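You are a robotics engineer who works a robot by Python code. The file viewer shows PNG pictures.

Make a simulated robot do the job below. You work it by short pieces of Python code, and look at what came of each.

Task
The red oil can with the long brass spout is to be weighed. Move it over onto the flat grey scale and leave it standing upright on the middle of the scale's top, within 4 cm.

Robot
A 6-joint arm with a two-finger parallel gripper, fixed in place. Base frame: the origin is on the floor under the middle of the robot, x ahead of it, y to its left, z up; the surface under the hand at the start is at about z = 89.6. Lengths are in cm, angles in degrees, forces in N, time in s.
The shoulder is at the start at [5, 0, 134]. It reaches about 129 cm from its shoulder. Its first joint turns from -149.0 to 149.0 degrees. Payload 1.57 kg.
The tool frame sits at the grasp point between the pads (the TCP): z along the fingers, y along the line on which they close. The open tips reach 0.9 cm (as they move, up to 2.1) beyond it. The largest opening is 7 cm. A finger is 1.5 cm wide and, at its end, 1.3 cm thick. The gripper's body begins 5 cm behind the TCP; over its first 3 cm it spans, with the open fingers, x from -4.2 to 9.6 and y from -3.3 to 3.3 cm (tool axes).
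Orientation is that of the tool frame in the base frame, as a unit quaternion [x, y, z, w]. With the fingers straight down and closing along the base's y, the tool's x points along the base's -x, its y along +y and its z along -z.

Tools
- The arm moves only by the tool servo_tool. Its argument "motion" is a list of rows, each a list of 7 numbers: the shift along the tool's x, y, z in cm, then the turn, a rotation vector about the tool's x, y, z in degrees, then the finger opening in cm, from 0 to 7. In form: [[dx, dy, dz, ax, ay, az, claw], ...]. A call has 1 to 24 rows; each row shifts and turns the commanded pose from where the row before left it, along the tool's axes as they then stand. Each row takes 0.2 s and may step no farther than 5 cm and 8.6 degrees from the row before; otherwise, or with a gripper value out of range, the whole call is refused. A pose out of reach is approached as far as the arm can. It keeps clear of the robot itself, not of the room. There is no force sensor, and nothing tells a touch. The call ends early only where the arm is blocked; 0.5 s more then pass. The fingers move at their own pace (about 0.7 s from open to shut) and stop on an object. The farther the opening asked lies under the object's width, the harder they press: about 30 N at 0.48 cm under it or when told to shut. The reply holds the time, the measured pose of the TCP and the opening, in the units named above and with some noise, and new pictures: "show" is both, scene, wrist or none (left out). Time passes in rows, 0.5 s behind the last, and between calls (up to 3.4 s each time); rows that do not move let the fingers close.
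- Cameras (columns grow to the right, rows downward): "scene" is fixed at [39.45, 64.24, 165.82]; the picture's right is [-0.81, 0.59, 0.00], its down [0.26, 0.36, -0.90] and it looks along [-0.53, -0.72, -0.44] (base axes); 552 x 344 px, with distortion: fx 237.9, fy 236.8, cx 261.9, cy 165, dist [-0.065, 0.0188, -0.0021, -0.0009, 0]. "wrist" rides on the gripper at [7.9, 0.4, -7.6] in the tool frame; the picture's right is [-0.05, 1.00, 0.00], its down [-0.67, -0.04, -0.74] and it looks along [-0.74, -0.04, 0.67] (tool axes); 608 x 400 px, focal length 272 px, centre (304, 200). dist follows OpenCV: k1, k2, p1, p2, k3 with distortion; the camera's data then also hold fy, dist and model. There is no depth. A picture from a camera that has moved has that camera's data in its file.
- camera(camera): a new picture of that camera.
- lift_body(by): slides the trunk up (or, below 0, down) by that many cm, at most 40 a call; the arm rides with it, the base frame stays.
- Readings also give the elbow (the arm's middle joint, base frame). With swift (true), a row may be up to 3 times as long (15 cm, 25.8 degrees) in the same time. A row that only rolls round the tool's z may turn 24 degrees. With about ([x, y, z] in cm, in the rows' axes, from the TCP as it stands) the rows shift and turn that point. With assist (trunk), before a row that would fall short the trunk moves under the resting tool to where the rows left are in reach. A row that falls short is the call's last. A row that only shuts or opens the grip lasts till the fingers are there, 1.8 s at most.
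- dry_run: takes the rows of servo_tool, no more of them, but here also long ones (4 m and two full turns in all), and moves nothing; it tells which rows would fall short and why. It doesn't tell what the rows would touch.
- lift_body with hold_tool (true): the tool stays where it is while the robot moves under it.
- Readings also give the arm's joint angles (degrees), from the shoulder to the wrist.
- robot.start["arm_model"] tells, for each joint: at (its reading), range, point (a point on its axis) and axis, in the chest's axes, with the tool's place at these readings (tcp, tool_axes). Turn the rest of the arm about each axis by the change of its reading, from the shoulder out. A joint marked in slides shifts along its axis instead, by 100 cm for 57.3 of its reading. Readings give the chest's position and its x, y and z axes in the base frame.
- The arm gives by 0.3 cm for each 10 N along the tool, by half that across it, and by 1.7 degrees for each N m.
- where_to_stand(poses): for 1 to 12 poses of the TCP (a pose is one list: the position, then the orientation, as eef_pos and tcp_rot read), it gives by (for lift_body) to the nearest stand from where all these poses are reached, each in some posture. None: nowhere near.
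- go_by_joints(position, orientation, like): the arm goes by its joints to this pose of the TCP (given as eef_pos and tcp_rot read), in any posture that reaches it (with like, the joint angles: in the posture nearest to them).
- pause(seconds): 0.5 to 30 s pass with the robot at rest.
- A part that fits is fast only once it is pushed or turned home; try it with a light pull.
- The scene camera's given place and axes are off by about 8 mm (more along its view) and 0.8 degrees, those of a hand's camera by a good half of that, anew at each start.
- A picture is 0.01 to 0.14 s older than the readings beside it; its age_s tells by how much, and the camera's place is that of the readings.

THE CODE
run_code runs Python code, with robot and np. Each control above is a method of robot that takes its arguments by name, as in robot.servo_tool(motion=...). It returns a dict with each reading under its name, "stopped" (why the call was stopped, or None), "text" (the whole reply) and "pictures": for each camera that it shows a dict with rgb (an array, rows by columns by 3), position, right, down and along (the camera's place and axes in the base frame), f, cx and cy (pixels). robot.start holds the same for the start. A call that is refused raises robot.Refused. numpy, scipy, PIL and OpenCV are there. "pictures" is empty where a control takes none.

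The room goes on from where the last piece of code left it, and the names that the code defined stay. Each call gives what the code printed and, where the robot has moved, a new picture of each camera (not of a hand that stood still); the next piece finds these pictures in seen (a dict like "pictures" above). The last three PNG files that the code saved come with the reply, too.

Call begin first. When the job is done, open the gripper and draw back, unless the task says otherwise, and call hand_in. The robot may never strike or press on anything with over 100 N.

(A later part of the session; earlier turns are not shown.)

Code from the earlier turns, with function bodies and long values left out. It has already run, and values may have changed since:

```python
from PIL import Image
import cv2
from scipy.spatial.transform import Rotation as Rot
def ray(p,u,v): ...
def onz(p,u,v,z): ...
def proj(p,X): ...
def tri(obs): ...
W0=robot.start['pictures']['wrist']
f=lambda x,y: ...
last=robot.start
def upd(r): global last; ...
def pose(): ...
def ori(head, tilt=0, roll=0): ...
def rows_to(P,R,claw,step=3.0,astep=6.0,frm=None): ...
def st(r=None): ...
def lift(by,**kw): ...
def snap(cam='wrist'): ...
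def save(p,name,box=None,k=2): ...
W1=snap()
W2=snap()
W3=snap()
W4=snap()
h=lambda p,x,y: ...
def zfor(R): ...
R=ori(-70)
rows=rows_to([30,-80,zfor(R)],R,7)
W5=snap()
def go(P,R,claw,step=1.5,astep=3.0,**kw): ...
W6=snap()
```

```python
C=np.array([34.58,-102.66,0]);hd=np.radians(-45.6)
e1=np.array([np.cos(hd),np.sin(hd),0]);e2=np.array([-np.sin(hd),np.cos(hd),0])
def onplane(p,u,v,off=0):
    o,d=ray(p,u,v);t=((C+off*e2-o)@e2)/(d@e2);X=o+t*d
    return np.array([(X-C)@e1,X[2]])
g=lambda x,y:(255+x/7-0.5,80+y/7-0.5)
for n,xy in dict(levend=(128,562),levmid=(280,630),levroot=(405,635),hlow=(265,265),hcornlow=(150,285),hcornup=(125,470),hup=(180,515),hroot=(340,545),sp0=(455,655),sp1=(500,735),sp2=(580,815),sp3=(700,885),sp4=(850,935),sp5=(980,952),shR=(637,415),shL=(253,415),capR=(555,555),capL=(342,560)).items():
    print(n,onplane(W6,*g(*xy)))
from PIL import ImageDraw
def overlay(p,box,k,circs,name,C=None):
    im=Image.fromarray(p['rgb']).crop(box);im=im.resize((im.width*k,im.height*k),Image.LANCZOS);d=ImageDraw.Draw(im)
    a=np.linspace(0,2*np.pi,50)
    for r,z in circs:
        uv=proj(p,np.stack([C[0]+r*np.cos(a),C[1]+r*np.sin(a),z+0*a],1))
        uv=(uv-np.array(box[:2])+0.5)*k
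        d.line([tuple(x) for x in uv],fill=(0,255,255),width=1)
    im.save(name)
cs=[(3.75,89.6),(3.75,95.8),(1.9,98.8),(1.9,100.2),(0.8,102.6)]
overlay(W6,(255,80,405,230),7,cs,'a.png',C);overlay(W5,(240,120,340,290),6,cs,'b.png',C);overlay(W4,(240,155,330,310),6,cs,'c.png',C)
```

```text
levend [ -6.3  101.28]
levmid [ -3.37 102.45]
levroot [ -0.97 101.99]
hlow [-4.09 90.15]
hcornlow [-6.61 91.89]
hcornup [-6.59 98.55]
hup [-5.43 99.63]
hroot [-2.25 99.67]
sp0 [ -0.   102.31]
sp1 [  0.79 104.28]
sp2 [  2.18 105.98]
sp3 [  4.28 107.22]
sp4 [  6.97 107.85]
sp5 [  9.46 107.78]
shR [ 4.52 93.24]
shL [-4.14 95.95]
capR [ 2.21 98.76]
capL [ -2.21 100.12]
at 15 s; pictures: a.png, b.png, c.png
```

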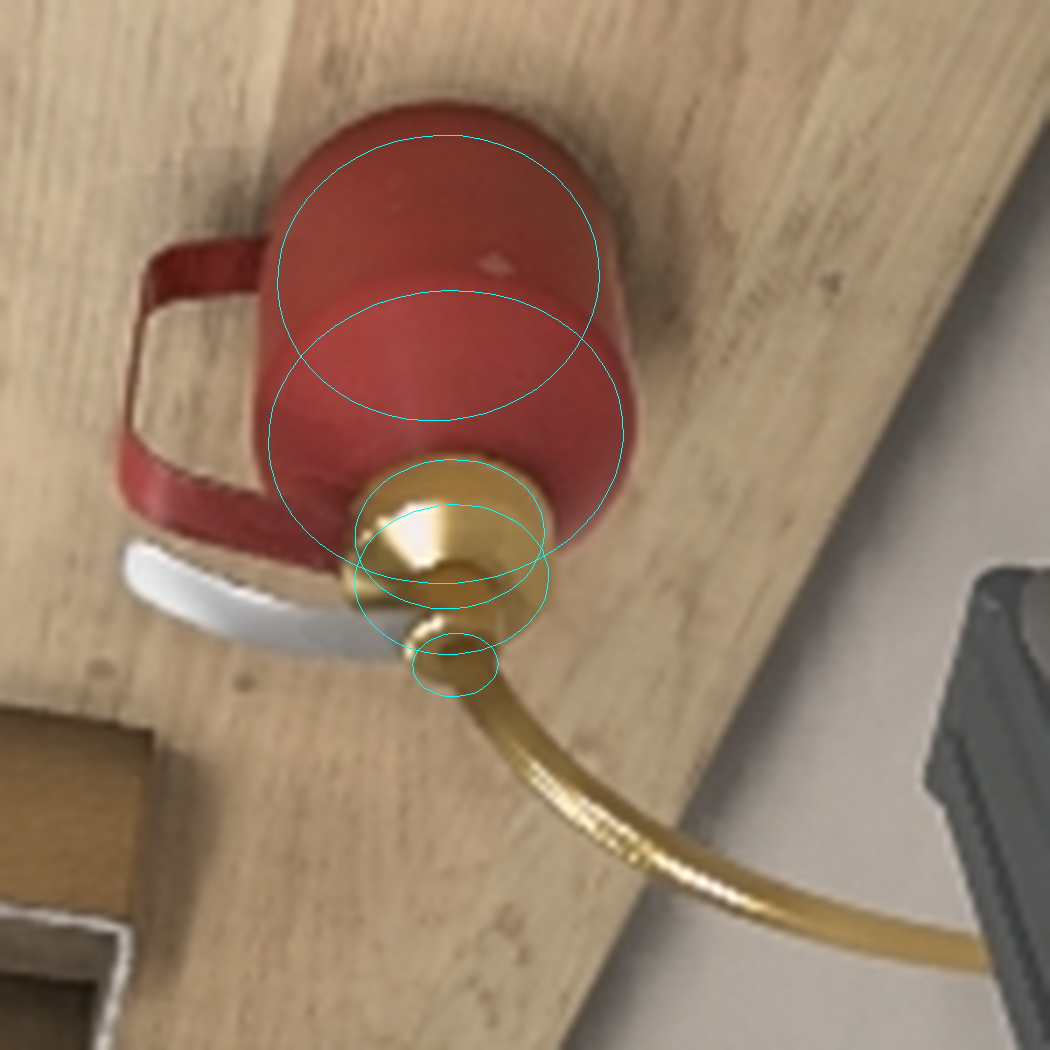

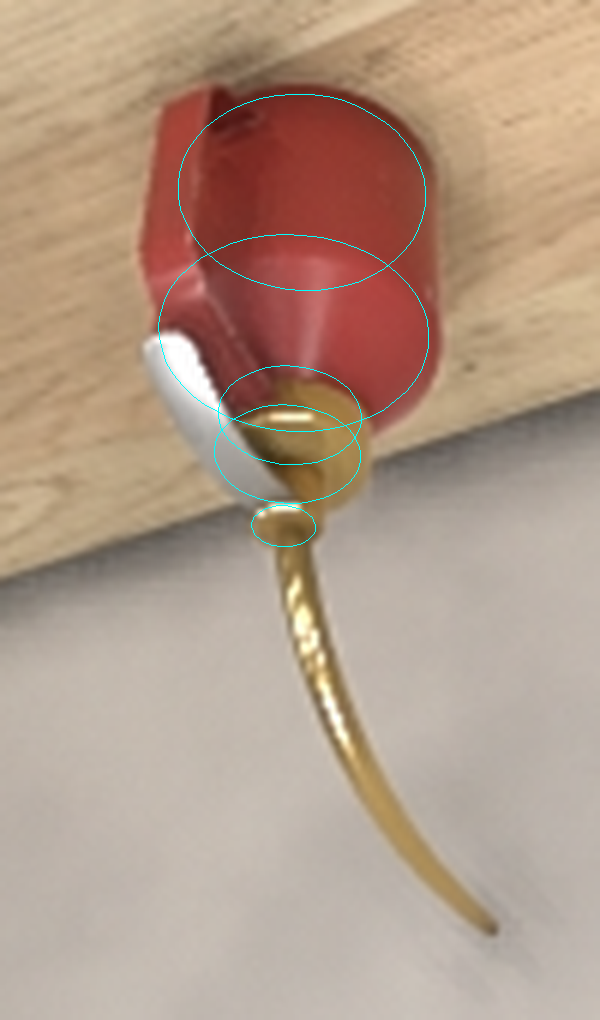

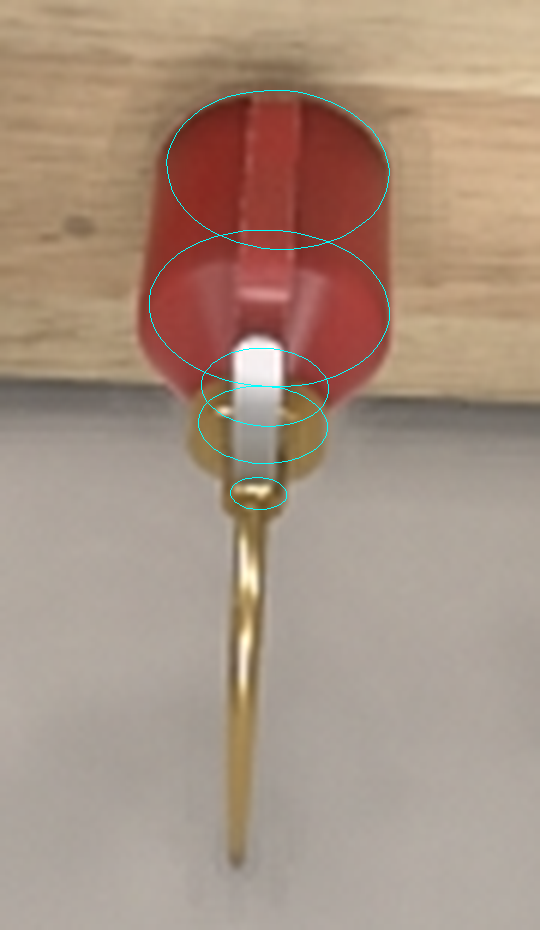

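```python
from scipy.optimize import least_squares
def camR(p): return np.stack([p['right'],p['down'],p['along']],1)
def corr(p,x):
    q=dict(p);R=camR(p);R2=R@Rot.from_rotvec(np.radians(x[:3])).as_matrix()
    q['right'],q['down'],q['along']=R2.T;q['position']=np.array(p['position'])+R@x[3:6]
    return q
X0,X1,Y0,Y1,res=-25,62,-125,-45,0.1
xs=np.arange(X0,X1,res);ys=np.arange(Y1,Y0,-res)
GX,GY=np.meshgrid(xs,ys)
gm=np.full((400,608),255,np.uint8)
cv2.fillPoly(gm,[np.array([(155,160),(218,160),(218,400),(95,400),(95,250)]),np.array([(382,152),(445,152),(500,250),(480,400),(382,400)]),np.array([(100,320),(500,320),(500,400),(100,400)])],0)
def topdown(p,z=89.6):
    X=np.stack([GX,GY,np.full_like(GX,z)],-1)-p['position'];c=X@camR(p)
    u=(p['f']*c[...,0]/c[...,2]+p['cx']).astype(np.float32);v=(p['f']*c[...,1]/c[...,2]+p['cy']).astype(np.float32)
    u[c[...,2]<1]=-100
    return cv2.remap(p['rgb'],u,v,cv2.INTER_CUBIC),cv2.remap(gm,u,v,cv2.INTER_NEAREST)
def woodmask(im,m):
    hsv=cv2.cvtColor(cv2.GaussianBlur(im,(0,0),3),cv2.COLOR_RGB2HSV)
    return ((hsv[...,0]>8)&(hsv[...,0]<24)&(hsv[...,1]>35)&(hsv[...,1]<105)&(hsv[...,2]>120)&(m>0))
def matches(Ws):
    T=[topdown(p) for p in Ws];M=[woodmask(*t) for t in T]
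    G=[]
    for t,_ in T:
        g=cv2.cvtColor(t,cv2.COLOR_RGB2GRAY).astype(np.float32);G.append(cv2.GaussianBlur(g,(0,0),1.2)-cv2.GaussianBlur(g,(0,0),8))
    out=[];hw=25;sr=18
    for i in range(len(Ws)):
      for j in range(i+1,len(Ws)):
        for r in range(50,len(ys)-50,25):
          for c in range(50,len(xs)-50,25):
            if not(M[i][r-hw:r+hw,c-hw:c+hw].all() and M[j][r-hw-5:r+hw+5,c-hw-5:c+hw+5].all()):continue
            s=cv2.matchTemplate(G[j][r-hw-sr:r+hw+sr,c-hw-sr:c+hw+sr],G[i][r-hw:r+hw,c-hw:c+hw],cv2.TM_CCOEFF_NORMED)
            a,b=np.unravel_index(s.argmax(),s.shape)
            if s[a,b]<0.7 or min(a,b)==0 or max(a,b)==2*sr:continue
            s2=s.copy();s2[max(a-5,0):a+6,max(b-5,0):b+6]=-1
            if s2.max()>s[a,b]-0.1:continue
            da=0.5*(s[a-1,b]-s[a+1,b])/(s[a-1,b]-2*s[a,b]+s[a+1,b]);db=0.5*(s[a,b-1]-s[a,b+1])/(s[a,b-1]-2*s[a,b]+s[a,b+1])
            A=np.array([xs[c],ys[r],89.6]);B=A+[(b+db-sr)*res,-(a+da-sr)*res,0]
            out.append((i,j,proj(Ws[i],A)[0],proj(Ws[j],B)[0]))
    return out
def calib(Ws,mt):
    I=np.array([m[0] for m in mt]);J=np.array([m[1] for m in mt]);U=np.array([m[2] for m in mt]);V=np.array([m[3] for m in mt])
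    def bp(Q,idx,uv,z):
        R=np.array([camR(q) for q in Q])[idx];o=np.array([q['position'] for q in Q])[idx]
        d=np.einsum('nij,nj->ni',R,np.c_[(uv-[304,200])/Q[0]['f'],np.ones(len(uv))])
        return o+d*((z-o[:,2])/d[:,2])[:,None]
    def fun(x):
        Q=[corr(p,x[:6]+x[7+6*k:13+6*k]) for k,p in enumerate(Ws)]
        e=(bp(Q,I,U,x[6])-bp(Q,J,V,x[6]))[:,:2].ravel()/0.1
        return np.r_[e,x[:3]/0.5,x[3:6]/0.4,(x[6]-89.6)/0.15,(x[7:].reshape(-1,6)/[.08,.08,.08,.05,.05,.05]).ravel()]
    x0=np.zeros(7+6*len(Ws));x0[6]=89.6
    s=least_squares(fun,x0,loss='soft_l1')
    print(len(mt),'rms before',np.std(fun(x0)[:2*len(mt)])*.1,'after',np.std(s.fun[:2*len(mt)])*.1,'x',s.x[:7])
    print('sd',np.sqrt(np.diag(np.linalg.inv(s.jac.T@s.jac)))[:7])
    print(s.x[7:].reshape(-1,6))
    return s.x
Ws=[W0,W1,W2,W3,W4,W5,W6]
mt=matches(Ws);xc=calib(Ws,mt)
Q=[corr(p,xc[:6]+xc[7+6*k:13+6*k]) for k,p in enumerate(Ws)]
print('spout base',tri([h(Q[1],604,524),h(Q[3],556,484),h(Q[4],564,476),h(Q[5],576,413),h(Q[6],638,345)]))
print('spout tip',tri([h(Q[1],650,624),h(Q[2],1050,618),h(Q[3],544,601),h(Q[4],559,598),h(Q[5],645,551)]))
print('scale dot',tri([h(Q[1],314,104),h(Q[2],624,346),h(Q[6],102,189)]))
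print('logo',tri([h(Q[1],181,152),h(Q[2],557,407),h(Q[6],146,304)]))
```

```text
1213 rms before 0.49073381603419003 after 0.03178744955403692 x [-0.65  0.14 -0.31  0.28 -0.55  1.38 89.68]
sd [0.05 0.09 0.09 0.06 0.14 0.16 0.18]
[[-0.07  0.    0.01  0.06  0.01 -0.02]
 [ 0.03  0.01 -0.08 -0.03 -0.07  0.02]
 [ 0.   -0.09  0.    0.05 -0.05  0.03]
 [ 0.    0.02  0.01 -0.01  0.03  0.  ]
 [ 0.01  0.03  0.02 -0.01 -0.01  0.08]
 [-0.02 -0.07 -0.03 -0.05  0.04 -0.09]
 [ 0.03  0.08  0.05  0.01  0.01 -0.02]]
spout base (array([  34.98, -102.47,  102.44]), [0.03, 0.06, 0.03, 0.09, 0.05])
spout tip (array([  43.74, -111.24,  107.77]), [0.04, 0.06, 0.05, 0.07, 0.05])
scale dot (array([  5.72, -78.4 ,  91.53]), [0.06, 0.05, 0.02])
logo (array([ -2.6 , -85.1 ,  91.54]), [0.11, 0.07, 0.05])
at 15 s; pictures: none, as the robot has not moved
```

```python
P,R=pose()
for q in (W6,corr(W6,xc[:6])):
    print(proj(q,P+R.apply([[.75,-3.48,.9],[-.75,-3.48,.9],[.75,3.48,.9],[-.75,3.48,.9]]))*2+.5)
HD=-45.0
R=ori(HD,30)
go([26,-88],ori(-70,15),7)
W7=snap()
go([24,-91.5],R,7)
W8=snap();save(W8,'a.png')
lift(-8)
W9=snap();save(W9,'b.png')
```

```text
[[443.3  339.8 ]
 [461.57 388.65]
 [779.99 326.32]
 [767.86 377.53]]
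[[403.68 353.76]
 [428.02 406.73]
 [787.5  341.14]
 [772.46 396.74]]
18.7 [25.95, -88.02, 122.08] [0.57, 0.811, -0.077, 0.109] gap 6.96 j [76.9, 0.0, 11.1, 10.4, 1.9, -74.9, -7.0] [-89.5, 7.5] stopped None
!! ["out of reach, approached as far as the arm can: row 9 (row 9: the arm can't take that pose from this posture; short by 0.4 cm and 3.0 degrees)"] None
20.8 [24.55, -90.72, 123.21] [0.409, 0.882, -0.094, 0.213] gap 6.96 j [80.6, 0.0, 11.1, 10.4, 15.0, -67.4, -33.7] [-89.5, 7.5] stopped None
22.3 [24.42, -90.65, 115.3] [0.411, 0.882, -0.093, 0.211] gap 6.96 j [80.6, 0.0, 11.1, 10.4, 15.0, -67.5, -33.7] [-81.5, 15.5] stopped None
at 22 s; pictures: scene, wrist, a.png, b.png
```

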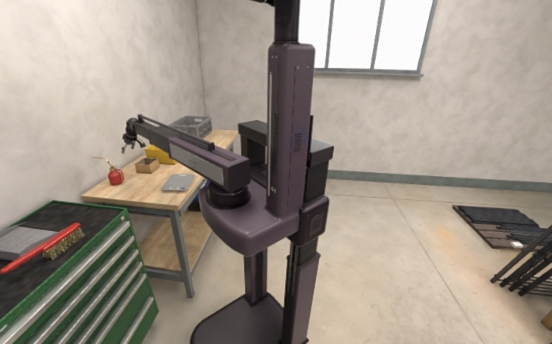

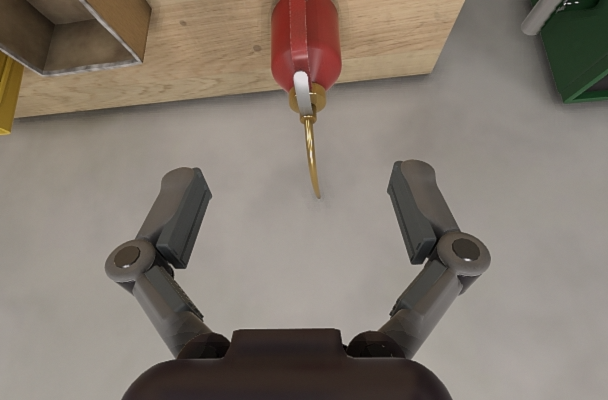

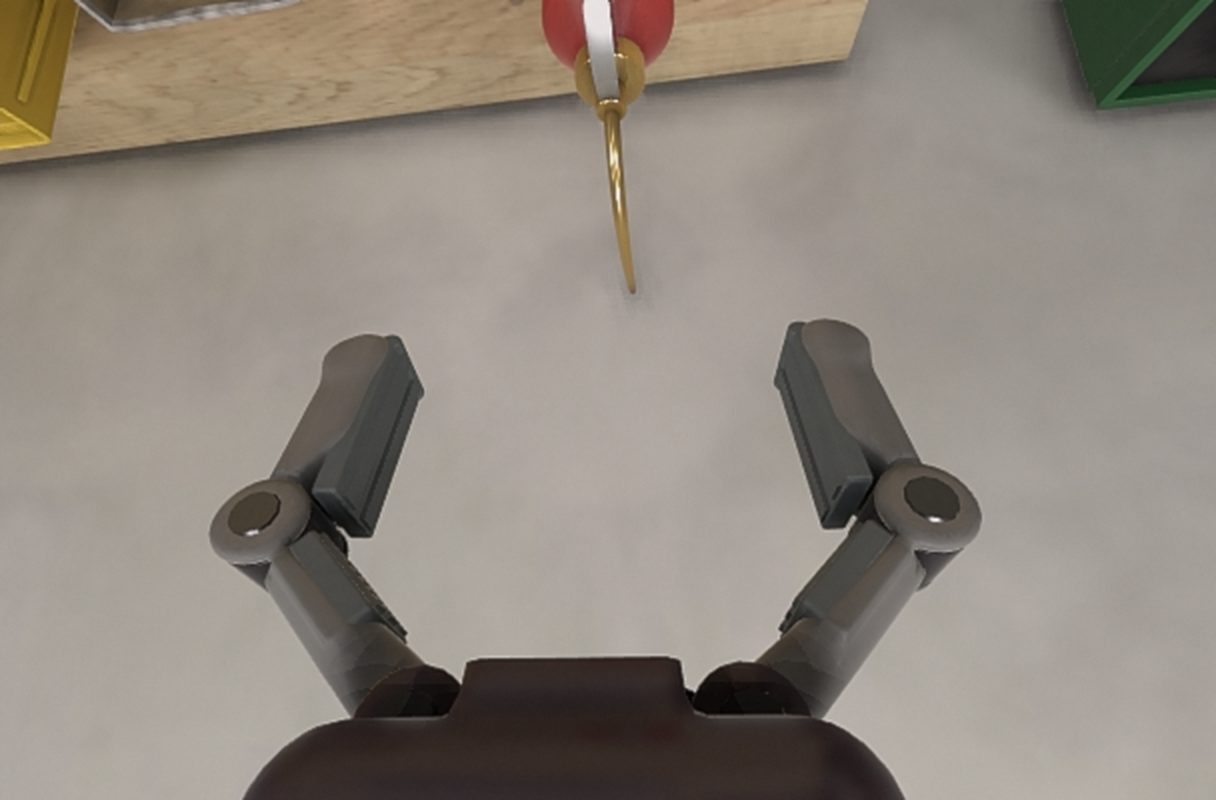

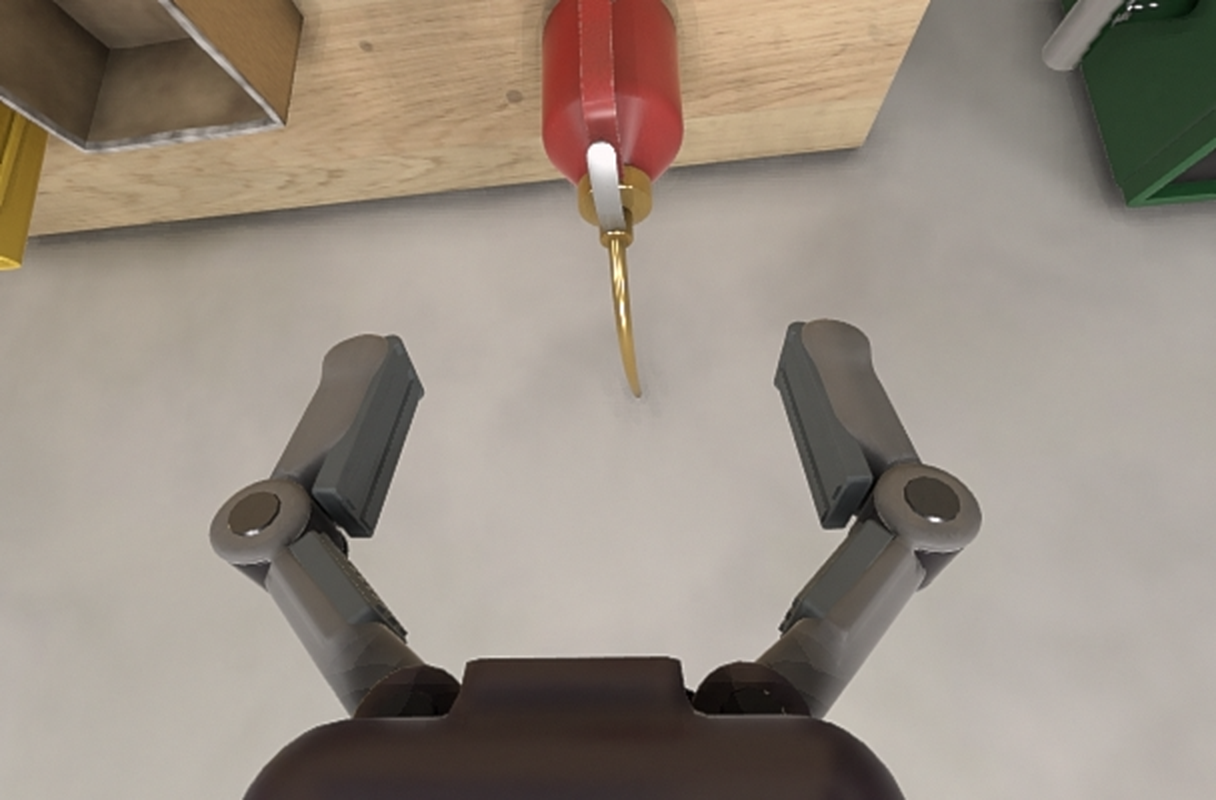

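```python
def zfor(R):
    return last['eef_pos'][2]+18.61*(R.apply([0,0,1])[2]-pose()[1].apply([0,0,1])[2])
def go(XY,R,claw,step=1.5,astep=2.5,**kw):
    p0,R0=pose();rv=(R0.inv()*R).as_rotvec();XY=np.array(XY[:2],float)
    n=int(max(1,np.ceil(np.linalg.norm(XY-p0[:2])/step),np.ceil(np.degrees(np.linalg.norm(rv))/astep)))
    done=0
    while done<n:
        p0,R0=pose();m=n-done;rv=(R0.inv()*R).as_rotvec();rows=[];pc,Rc=p0,R0
        for i in range(1,min(m,24)+1):
            Ri=R0*Rot.from_rotvec(rv*i/m);pi=np.r_[p0[:2]+(XY-p0[:2])*i/m,zfor(Ri)]
            rows.append([*map(float,Rc.inv().apply(pi-pc)),*map(float,np.degrees(rv/m)),float(claw)]);pc,Rc=pi,Ri
        r=upd(robot.servo_tool(motion=rows,**kw));done+=len(rows)
        ex=[l for l in r['text'].split('\n') if 'short' in l or 'block' in l]
        if r['stopped'] or ex: print('!!',ex,r['stopped']);break
    st()
    print(' err',pose()[0][:2]-XY,np.degrees((R.inv()*pose()[1]).as_rotvec()))
R=ori(HD,30)
go([22,-89.5],R,7)
lift(-7)
W10=snap();save(W10,'a.png')
```

```text
23.3 [22.05, -89.48, 115.8] [0.369, 0.893, -0.099, 0.238] gap 6.96 j [82.8, 0.0, 10.6, 9.8, 19.5, -66.8, -41.9] [-81.5, 15.5] stopped None
 err [0.05 0.02] [ 0.02  0.13 -0.1 ]
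24.6 [22.24, -89.49, 108.9] [0.369, 0.893, -0.099, 0.238] gap 6.96 j [82.7, 0.0, 10.6, 9.8, 19.4, -66.8, -41.8] [-74.5, 22.5] stopped None
at 25 s; pictures: scene, wrist, a.png
```

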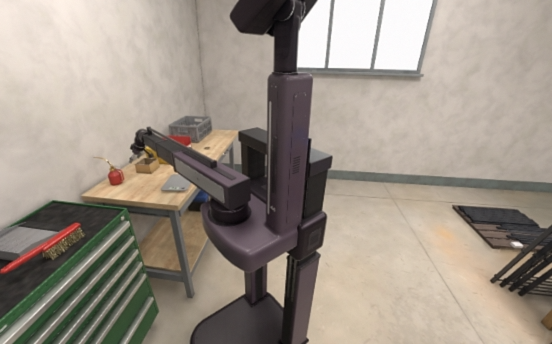

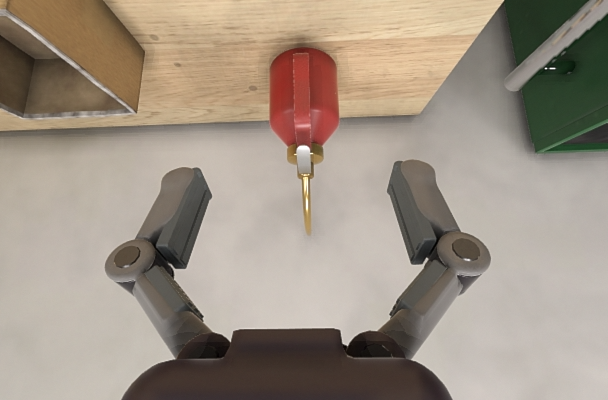

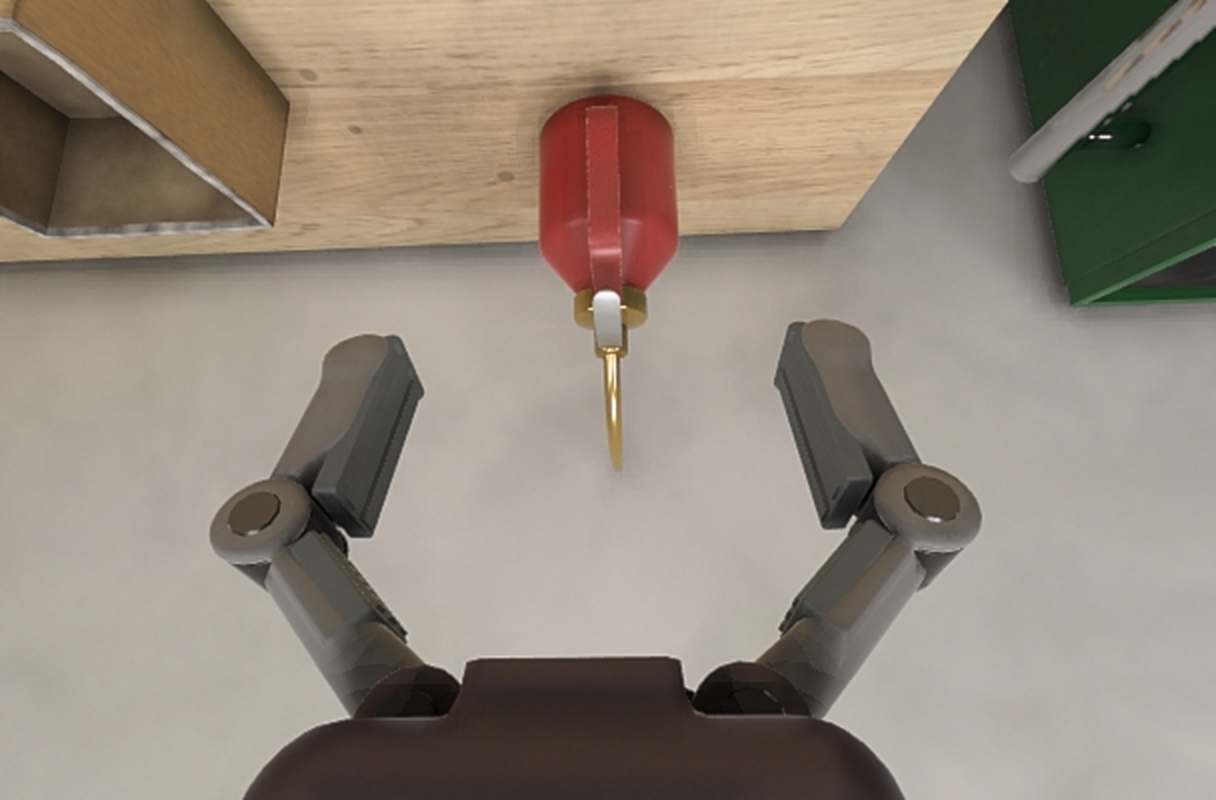

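```python
Wraw=[W0,W1,W2,W3,W4,W5,W6,W7,W8,W9,W10]
Wc=[corr(p,xc[:6]) for p in Wraw]
mt=matches(Wc);print([sum(1 for m in mt if k in m[:2]) for k in range(11)])
xc2=calib(Wraw,mt)
Q=[corr(p,xc2[:6]+xc2[7+6*k:13+6*k]) for k,p in enumerate(Wraw)]
sb=tri([h(Q[1],604,524),h(Q[3],556,484),h(Q[4],564,476),h(Q[5],576,413),h(Q[6],638,345),h(Q[8],611,110),h(Q[9],617,238),h(Q[10],611,352)]);print('spout base',sb)
tp=tri([h(Q[1],650,624),h(Q[2],1050,618),h(Q[3],544,601),h(Q[4],559,598),h(Q[5],645,551),h(Q[8],632,292),h(Q[9],638,397)]);print('tip',tp)
print('scale dot',tri([h(Q[1],314,104),h(Q[2],624,346),h(Q[6],102,189)]))
P,R=pose()
print(proj(corr(W10,xc2[:6]),P+R.apply([[.75,-3.48,.9],[-.75,-3.48,.9],[.75,3.48,.9],[-.75,3.48,.9]]))*2+.5)
C=sb[0]*[1,1,0];print('heading',np.degrees(np.arctan2(*(tp[0]-sb[0])[[1,0]])))
zt=xc2[6]
cs=[(3.85,zt),(3.85,zt+6.4),(1.95,zt+9.2),(1.95,zt+10.4),(0.8,sb[0][2])]
overlay(Q[6],(255,80,405,230),7,cs,'a.png',C);overlay(Q[10],(255,35,355,195),7,cs,'b.png',C);overlay(Q[5],(240,120,340,230),8,cs,'c.png',C)
```

```text
[197, 491, 229, 445, 438, 393, 319, 100, 7, 65, 120]
1402 rms before 0.5199812030879775 after 0.027029512918790456 x [-0.65  0.16 -0.33  0.26 -0.11  0.97 90.22]
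sd [0.05 0.07 0.06 0.05 0.11 0.08 0.17]
[[-0.08  0.01  0.02  0.08  0.01 -0.01]
 [ 0.04  0.04 -0.09 -0.03 -0.06  0.01]
 [ 0.01 -0.06 -0.01  0.02 -0.05  0.03]
 [-0.01  0.04  0.   -0.02  0.02  0.02]
 [ 0.02  0.03 -0.    0.01  0.01  0.1 ]
 [-0.02 -0.03 -0.03 -0.05  0.06 -0.06]
 [ 0.01  0.09  0.08  0.05 -0.01 -0.01]
 [-0.   -0.1   0.   -0.02 -0.    0.  ]
 [ 0.01  0.    0.01  0.   -0.   -0.  ]
 [ 0.03  0.03  0.06  0.03 -0.   -0.02]
 [-0.03 -0.08 -0.04 -0.04  0.03 -0.01]]
spout base (array([  35.02, -102.48,  103.04]), [0.05, 0.03, 0.05, 0.09, 0.04, 0.08, 0.02, 0.04])
tip (array([  43.78, -111.28,  108.35]), [0.02, 0.07, 0.06, 0.07, 0.04, 0.05, 0.08])
scale dot (array([  5.7 , -78.42,  92.07]), [0.06, 0.04, 0.03])
[[402.79 321.79]
 [426.56 376.75]
 [775.38 307.8 ]
 [762.01 365.4 ]]
heading -45.10081630048593
at 25 s; pictures: a.png, b.png, c.png
```

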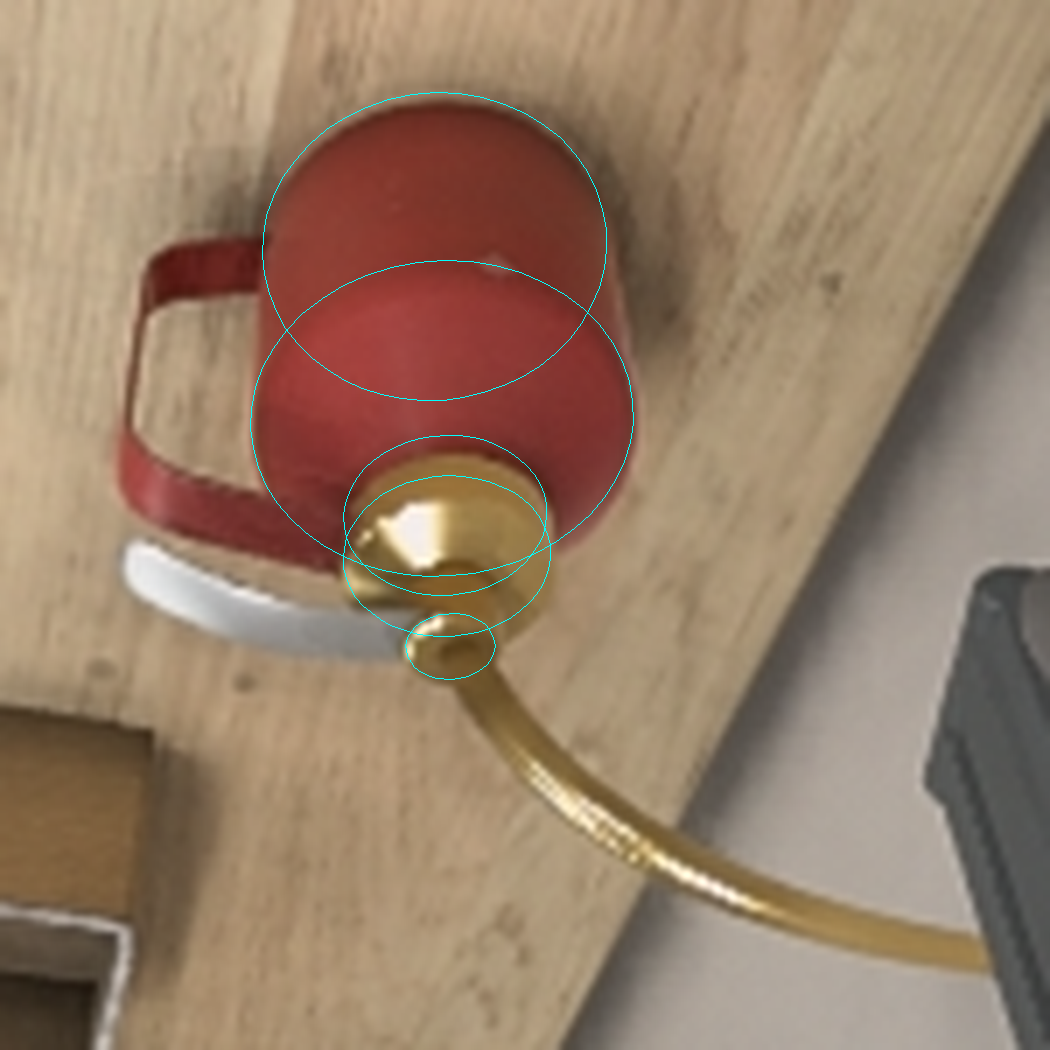

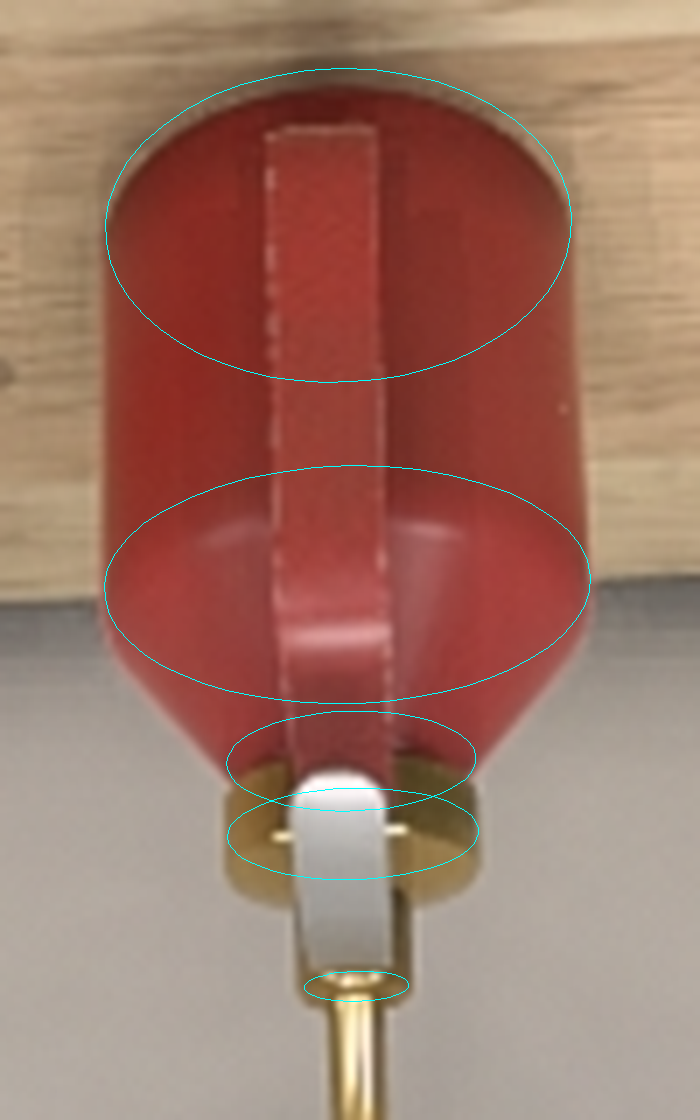

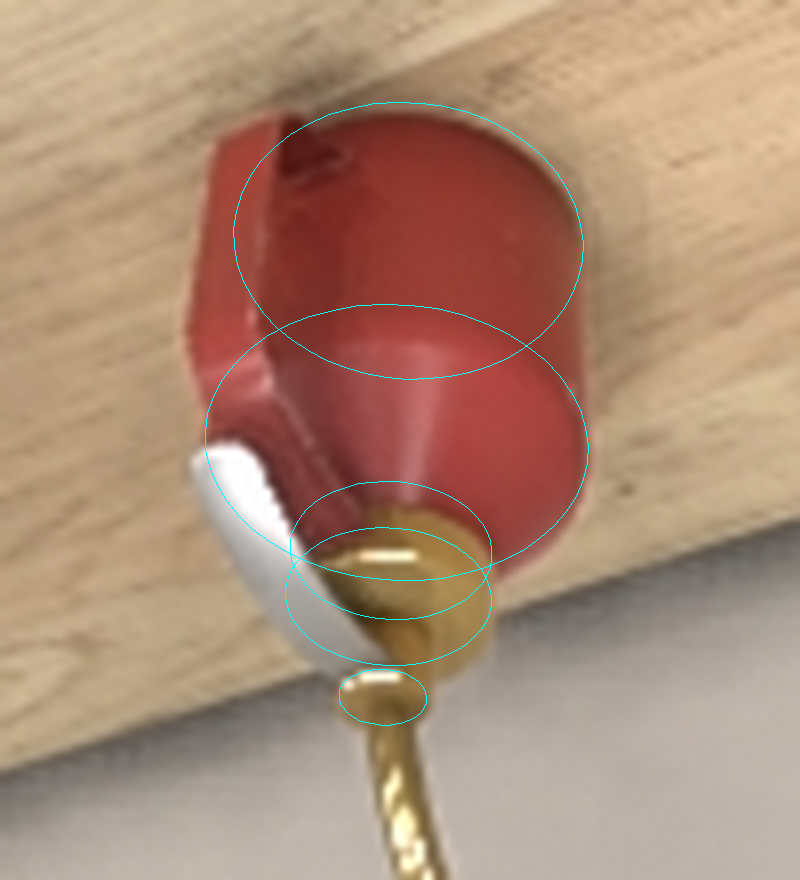

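```python
xm=(xc[:6]+xc2[:6])/2
hd=np.radians(HD);e1=np.array([np.cos(hd),np.sin(hd),0]);e2=np.array([-np.sin(hd),np.cos(hd),0])
RG=ori(HD,30)
go(C-2.5*e1,RG,7)
lift(-3)
W11=snap()
zt=89.95
cs=[(3.85,zt+7.1),(1.98,zt+9.8),(1.98,zt+11.05),(0.8,zt+12.8)]
overlay(corr(W11,xm),(150,0,450,300),4,cs,'a.png',C)
P,_=pose();print((P-C)@e1,(P-C)@e2,P[2])
```

```text
27.4 [33.26, -100.64, 108.96] [0.369, 0.892, -0.098, 0.241] gap 6.96 j [77.1, 0.0, 14.3, 13.5, 17.4, -64.8, -36.0] [-74.5, 22.5] stopped None
 err [0.01 0.07] [-0.2  -0.17  0.  ]
28.2 [33.21, -100.8, 105.85] [0.369, 0.892, -0.098, 0.241] gap 6.96 j [77.1, 0.0, 14.3, 13.5, 17.4, -64.7, -36.1] [-71.5, 25.5] stopped None
-2.4665614271903675 -0.08804566731677572 105.85
at 28 s; pictures: scene, wrist, a.png
```

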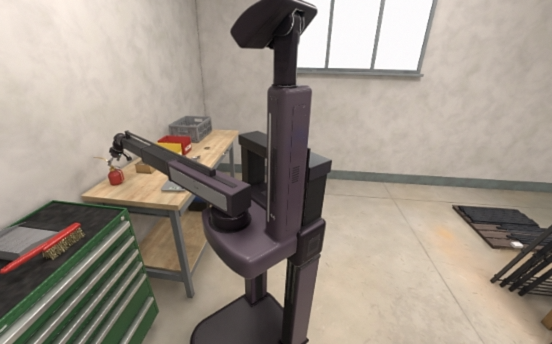

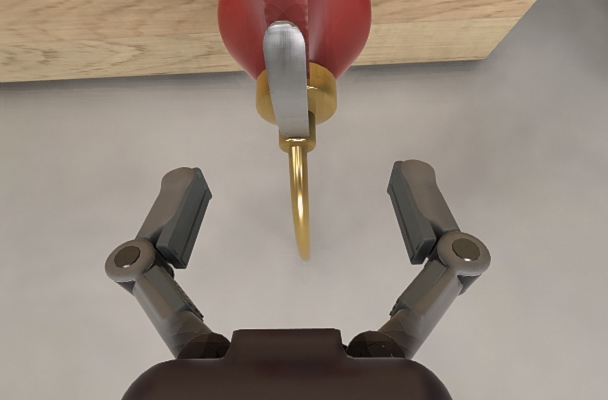

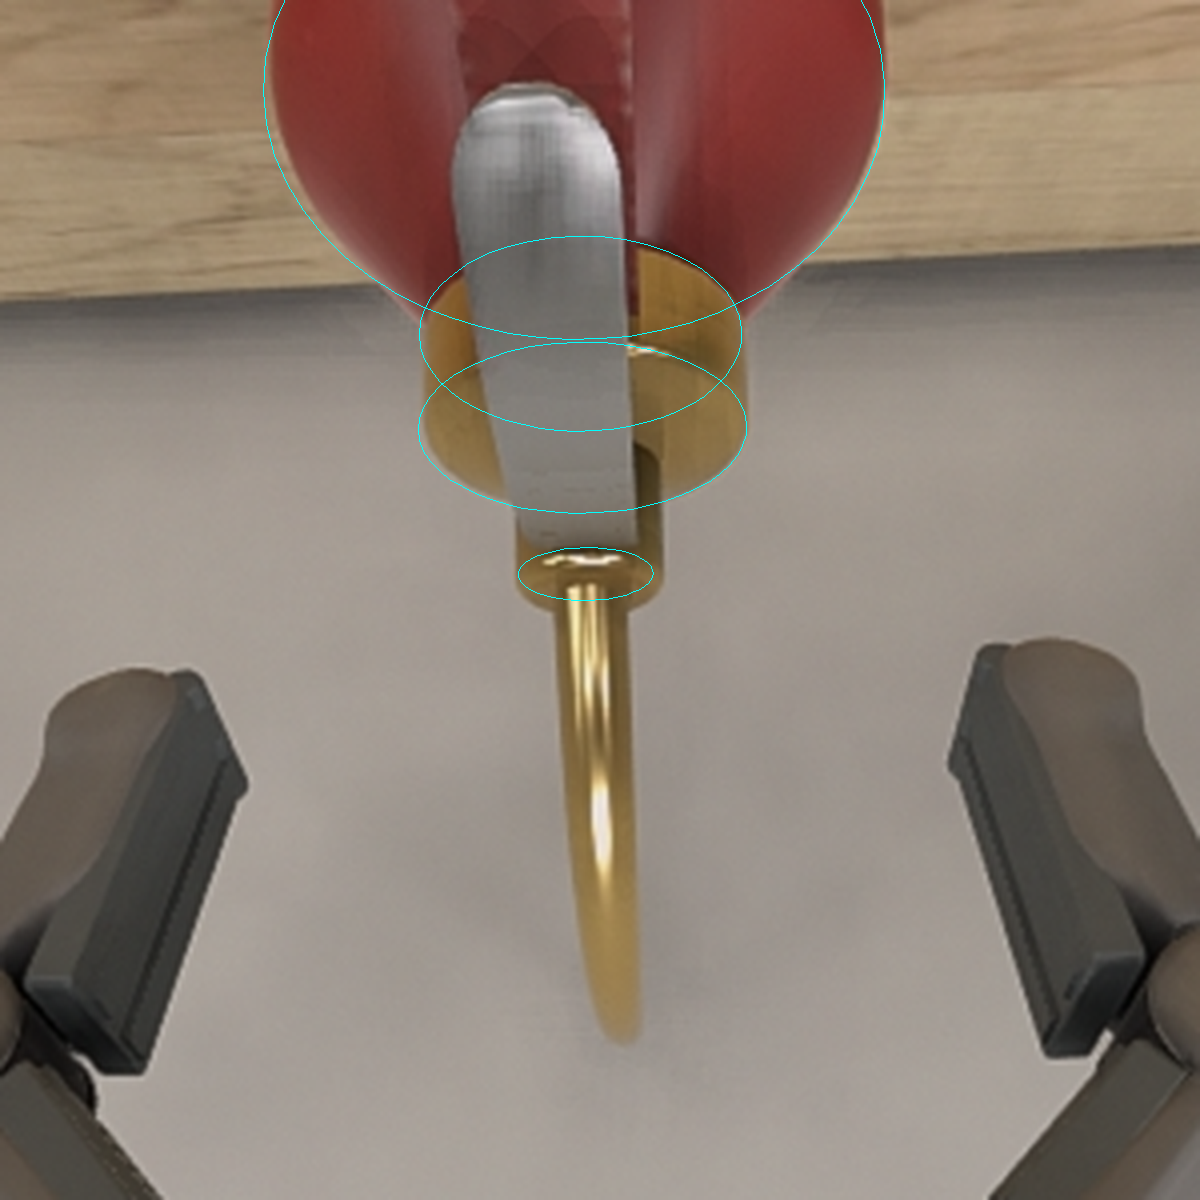

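```python
def grip(w,n=2):
    upd(robot.servo_tool(motion=[[0,0,0,0,0,0,w]]*n));st()
grip(4.0)
W12=snap();save(W12,'a.png',(150,0,450,300),4)
grip(5.2)
W13=snap();save(W13,'b.png',(150,0,450,300),4)
```

```text
29.2 [33.25, -100.6, 105.94] [0.369, 0.892, -0.098, 0.241] gap 3.95 j [77.1, 0.0, 14.3, 13.5, 17.4, -64.8, -36.0] [-71.5, 25.5] stopped None
30.0 [33.23, -100.61, 105.93] [0.369, 0.892, -0.098, 0.241] gap 5.16 j [77.1, 0.0, 14.3, 13.5, 17.4, -64.8, -36.0] [-71.5, 25.5] stopped None
at 30 s; pictures: scene, wrist, a.png, b.png
```

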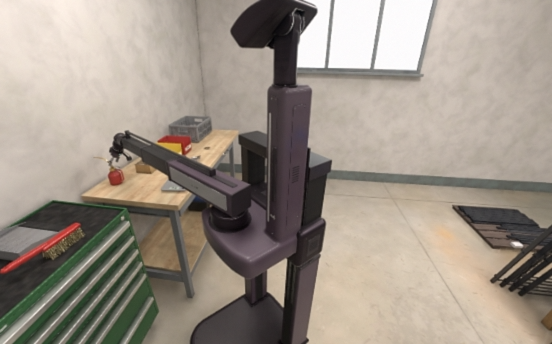

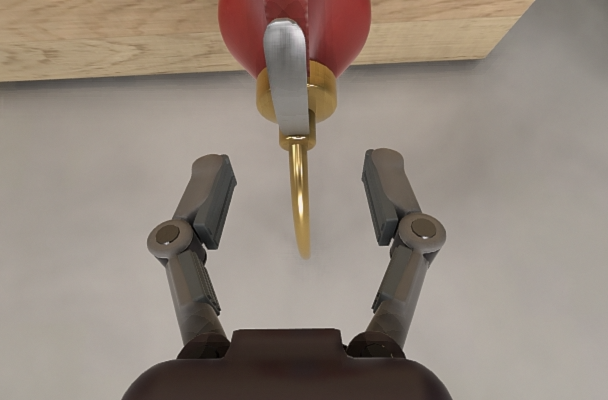

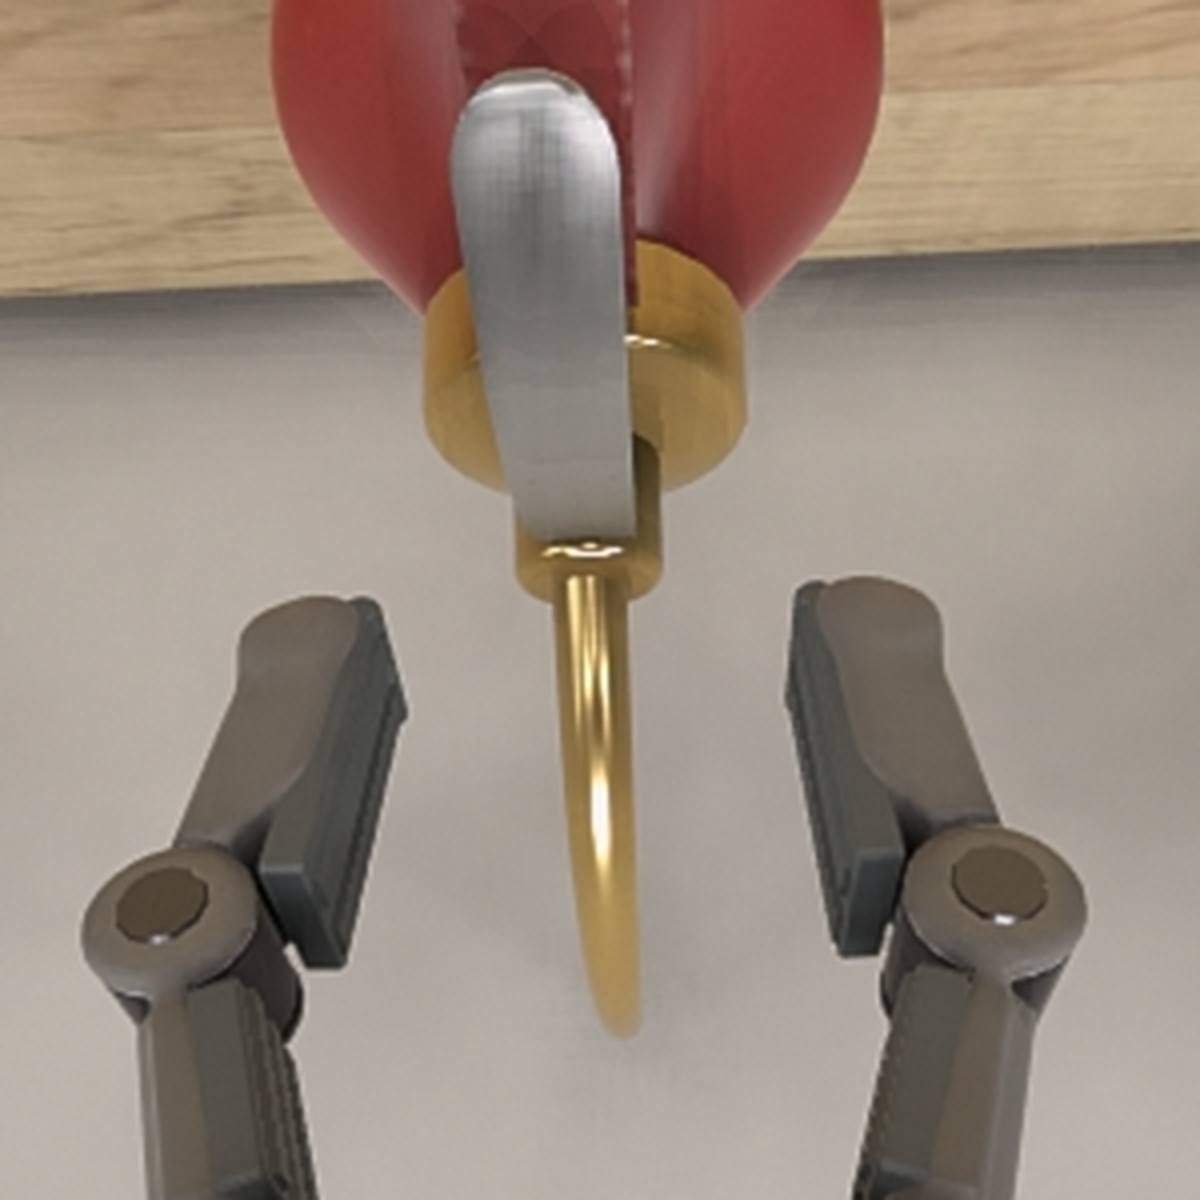

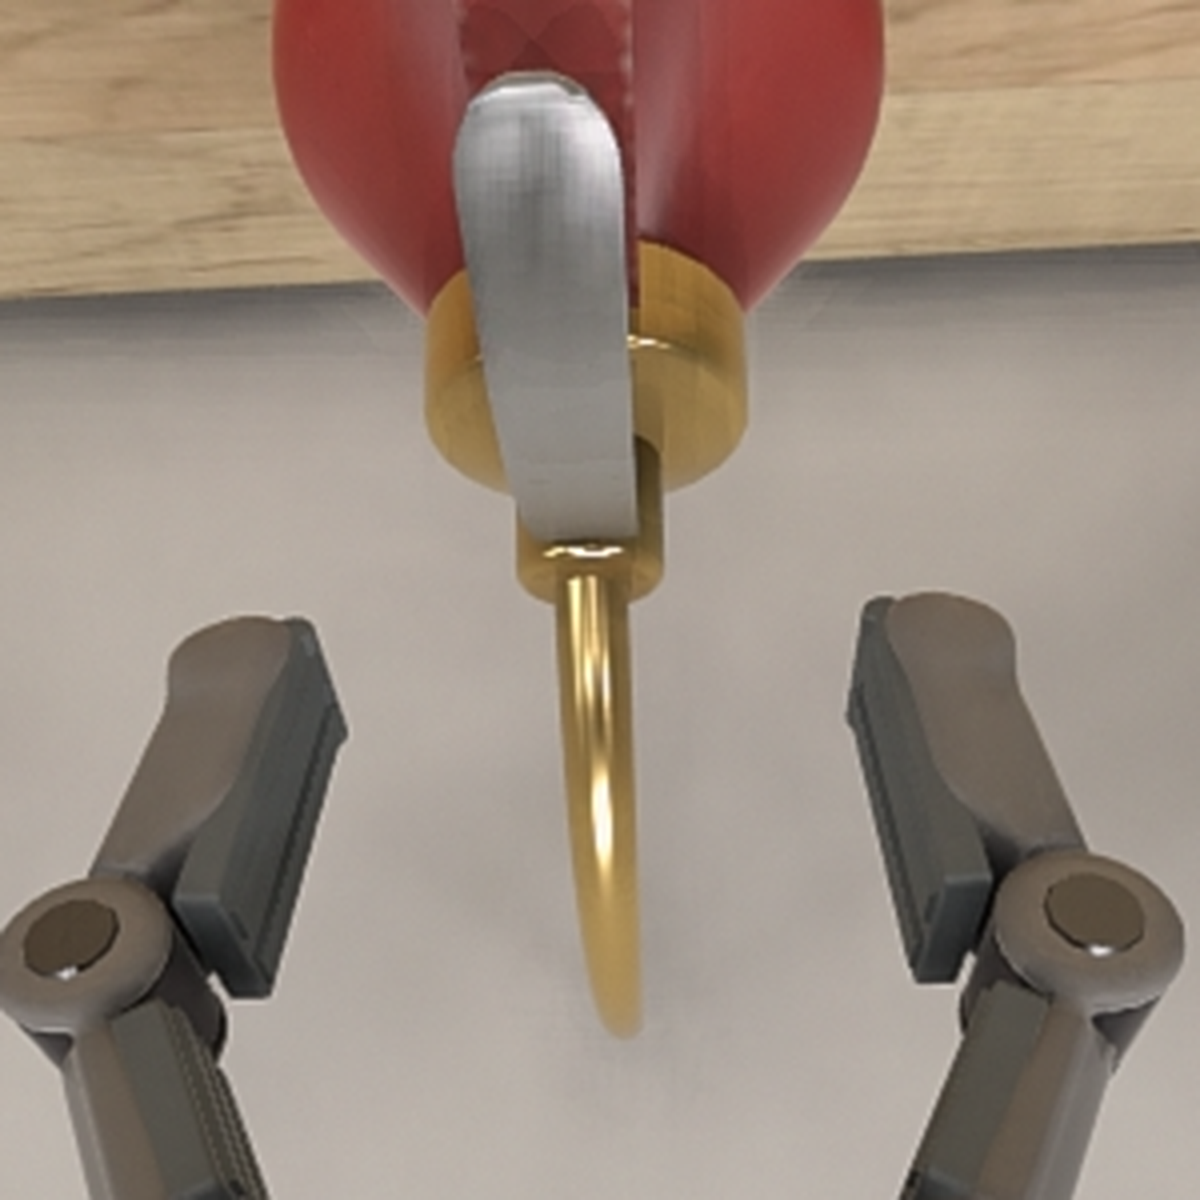

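```python
P,R=pose();q=corr(W13,xm)
k4=lambda x,y:(150+x/4-.5,y/4-.5)
for a,b in [((378,600),(797,586)),((408,712),(785,696))]:
    o,d1=ray(q,*k4(*a));o,d2=ray(q,*k4(*b));o=R.inv().apply(o-P);d1=R.inv().apply(d1);d2=R.inv().apply(d2)
    s=least_squares(lambda t:(o+t[1]*d2)-(o+t[0]*d1)-[0,3.95,0],[10,10]).x
    print(o+s[0]*d1,o+s[1]*d2)
go(C-0.9*e1,RG,5.2,step=0.8)
lift(102.9-pose()[0][2])
W14=snap()
overlay(corr(W14,xm),(150,0,450,300),4,cs,'a.png',C)
P,_=pose();print((P-C)@e1,(P-C)@e2,P[2])
```

```text
[ 0.8  -1.91  1.55] [0.79 2.04 1.54]
[-0.7  -1.92  1.57] [-0.67  2.03  1.6 ]
31.1 [34.39, -101.91, 105.9] [0.368, 0.892, -0.098, 0.242] gap 5.16 j [76.6, 0.0, 14.7, 14.0, 17.2, -64.6, -35.5] [-71.5, 25.5] stopped None
 err [ 0.01 -0.06] [-0.27 -0.28 -0.09]
32.1 [34.3, -102.05, 102.93] [0.369, 0.892, -0.098, 0.241] gap 5.16 j [76.6, 0.0, 14.7, 14.0, 17.2, -64.6, -35.6] [-68.5, 28.5] stopped None
-0.8119315592138492 -0.20118275230662616 102.93
at 32 s; pictures: scene, wrist, a.png
```

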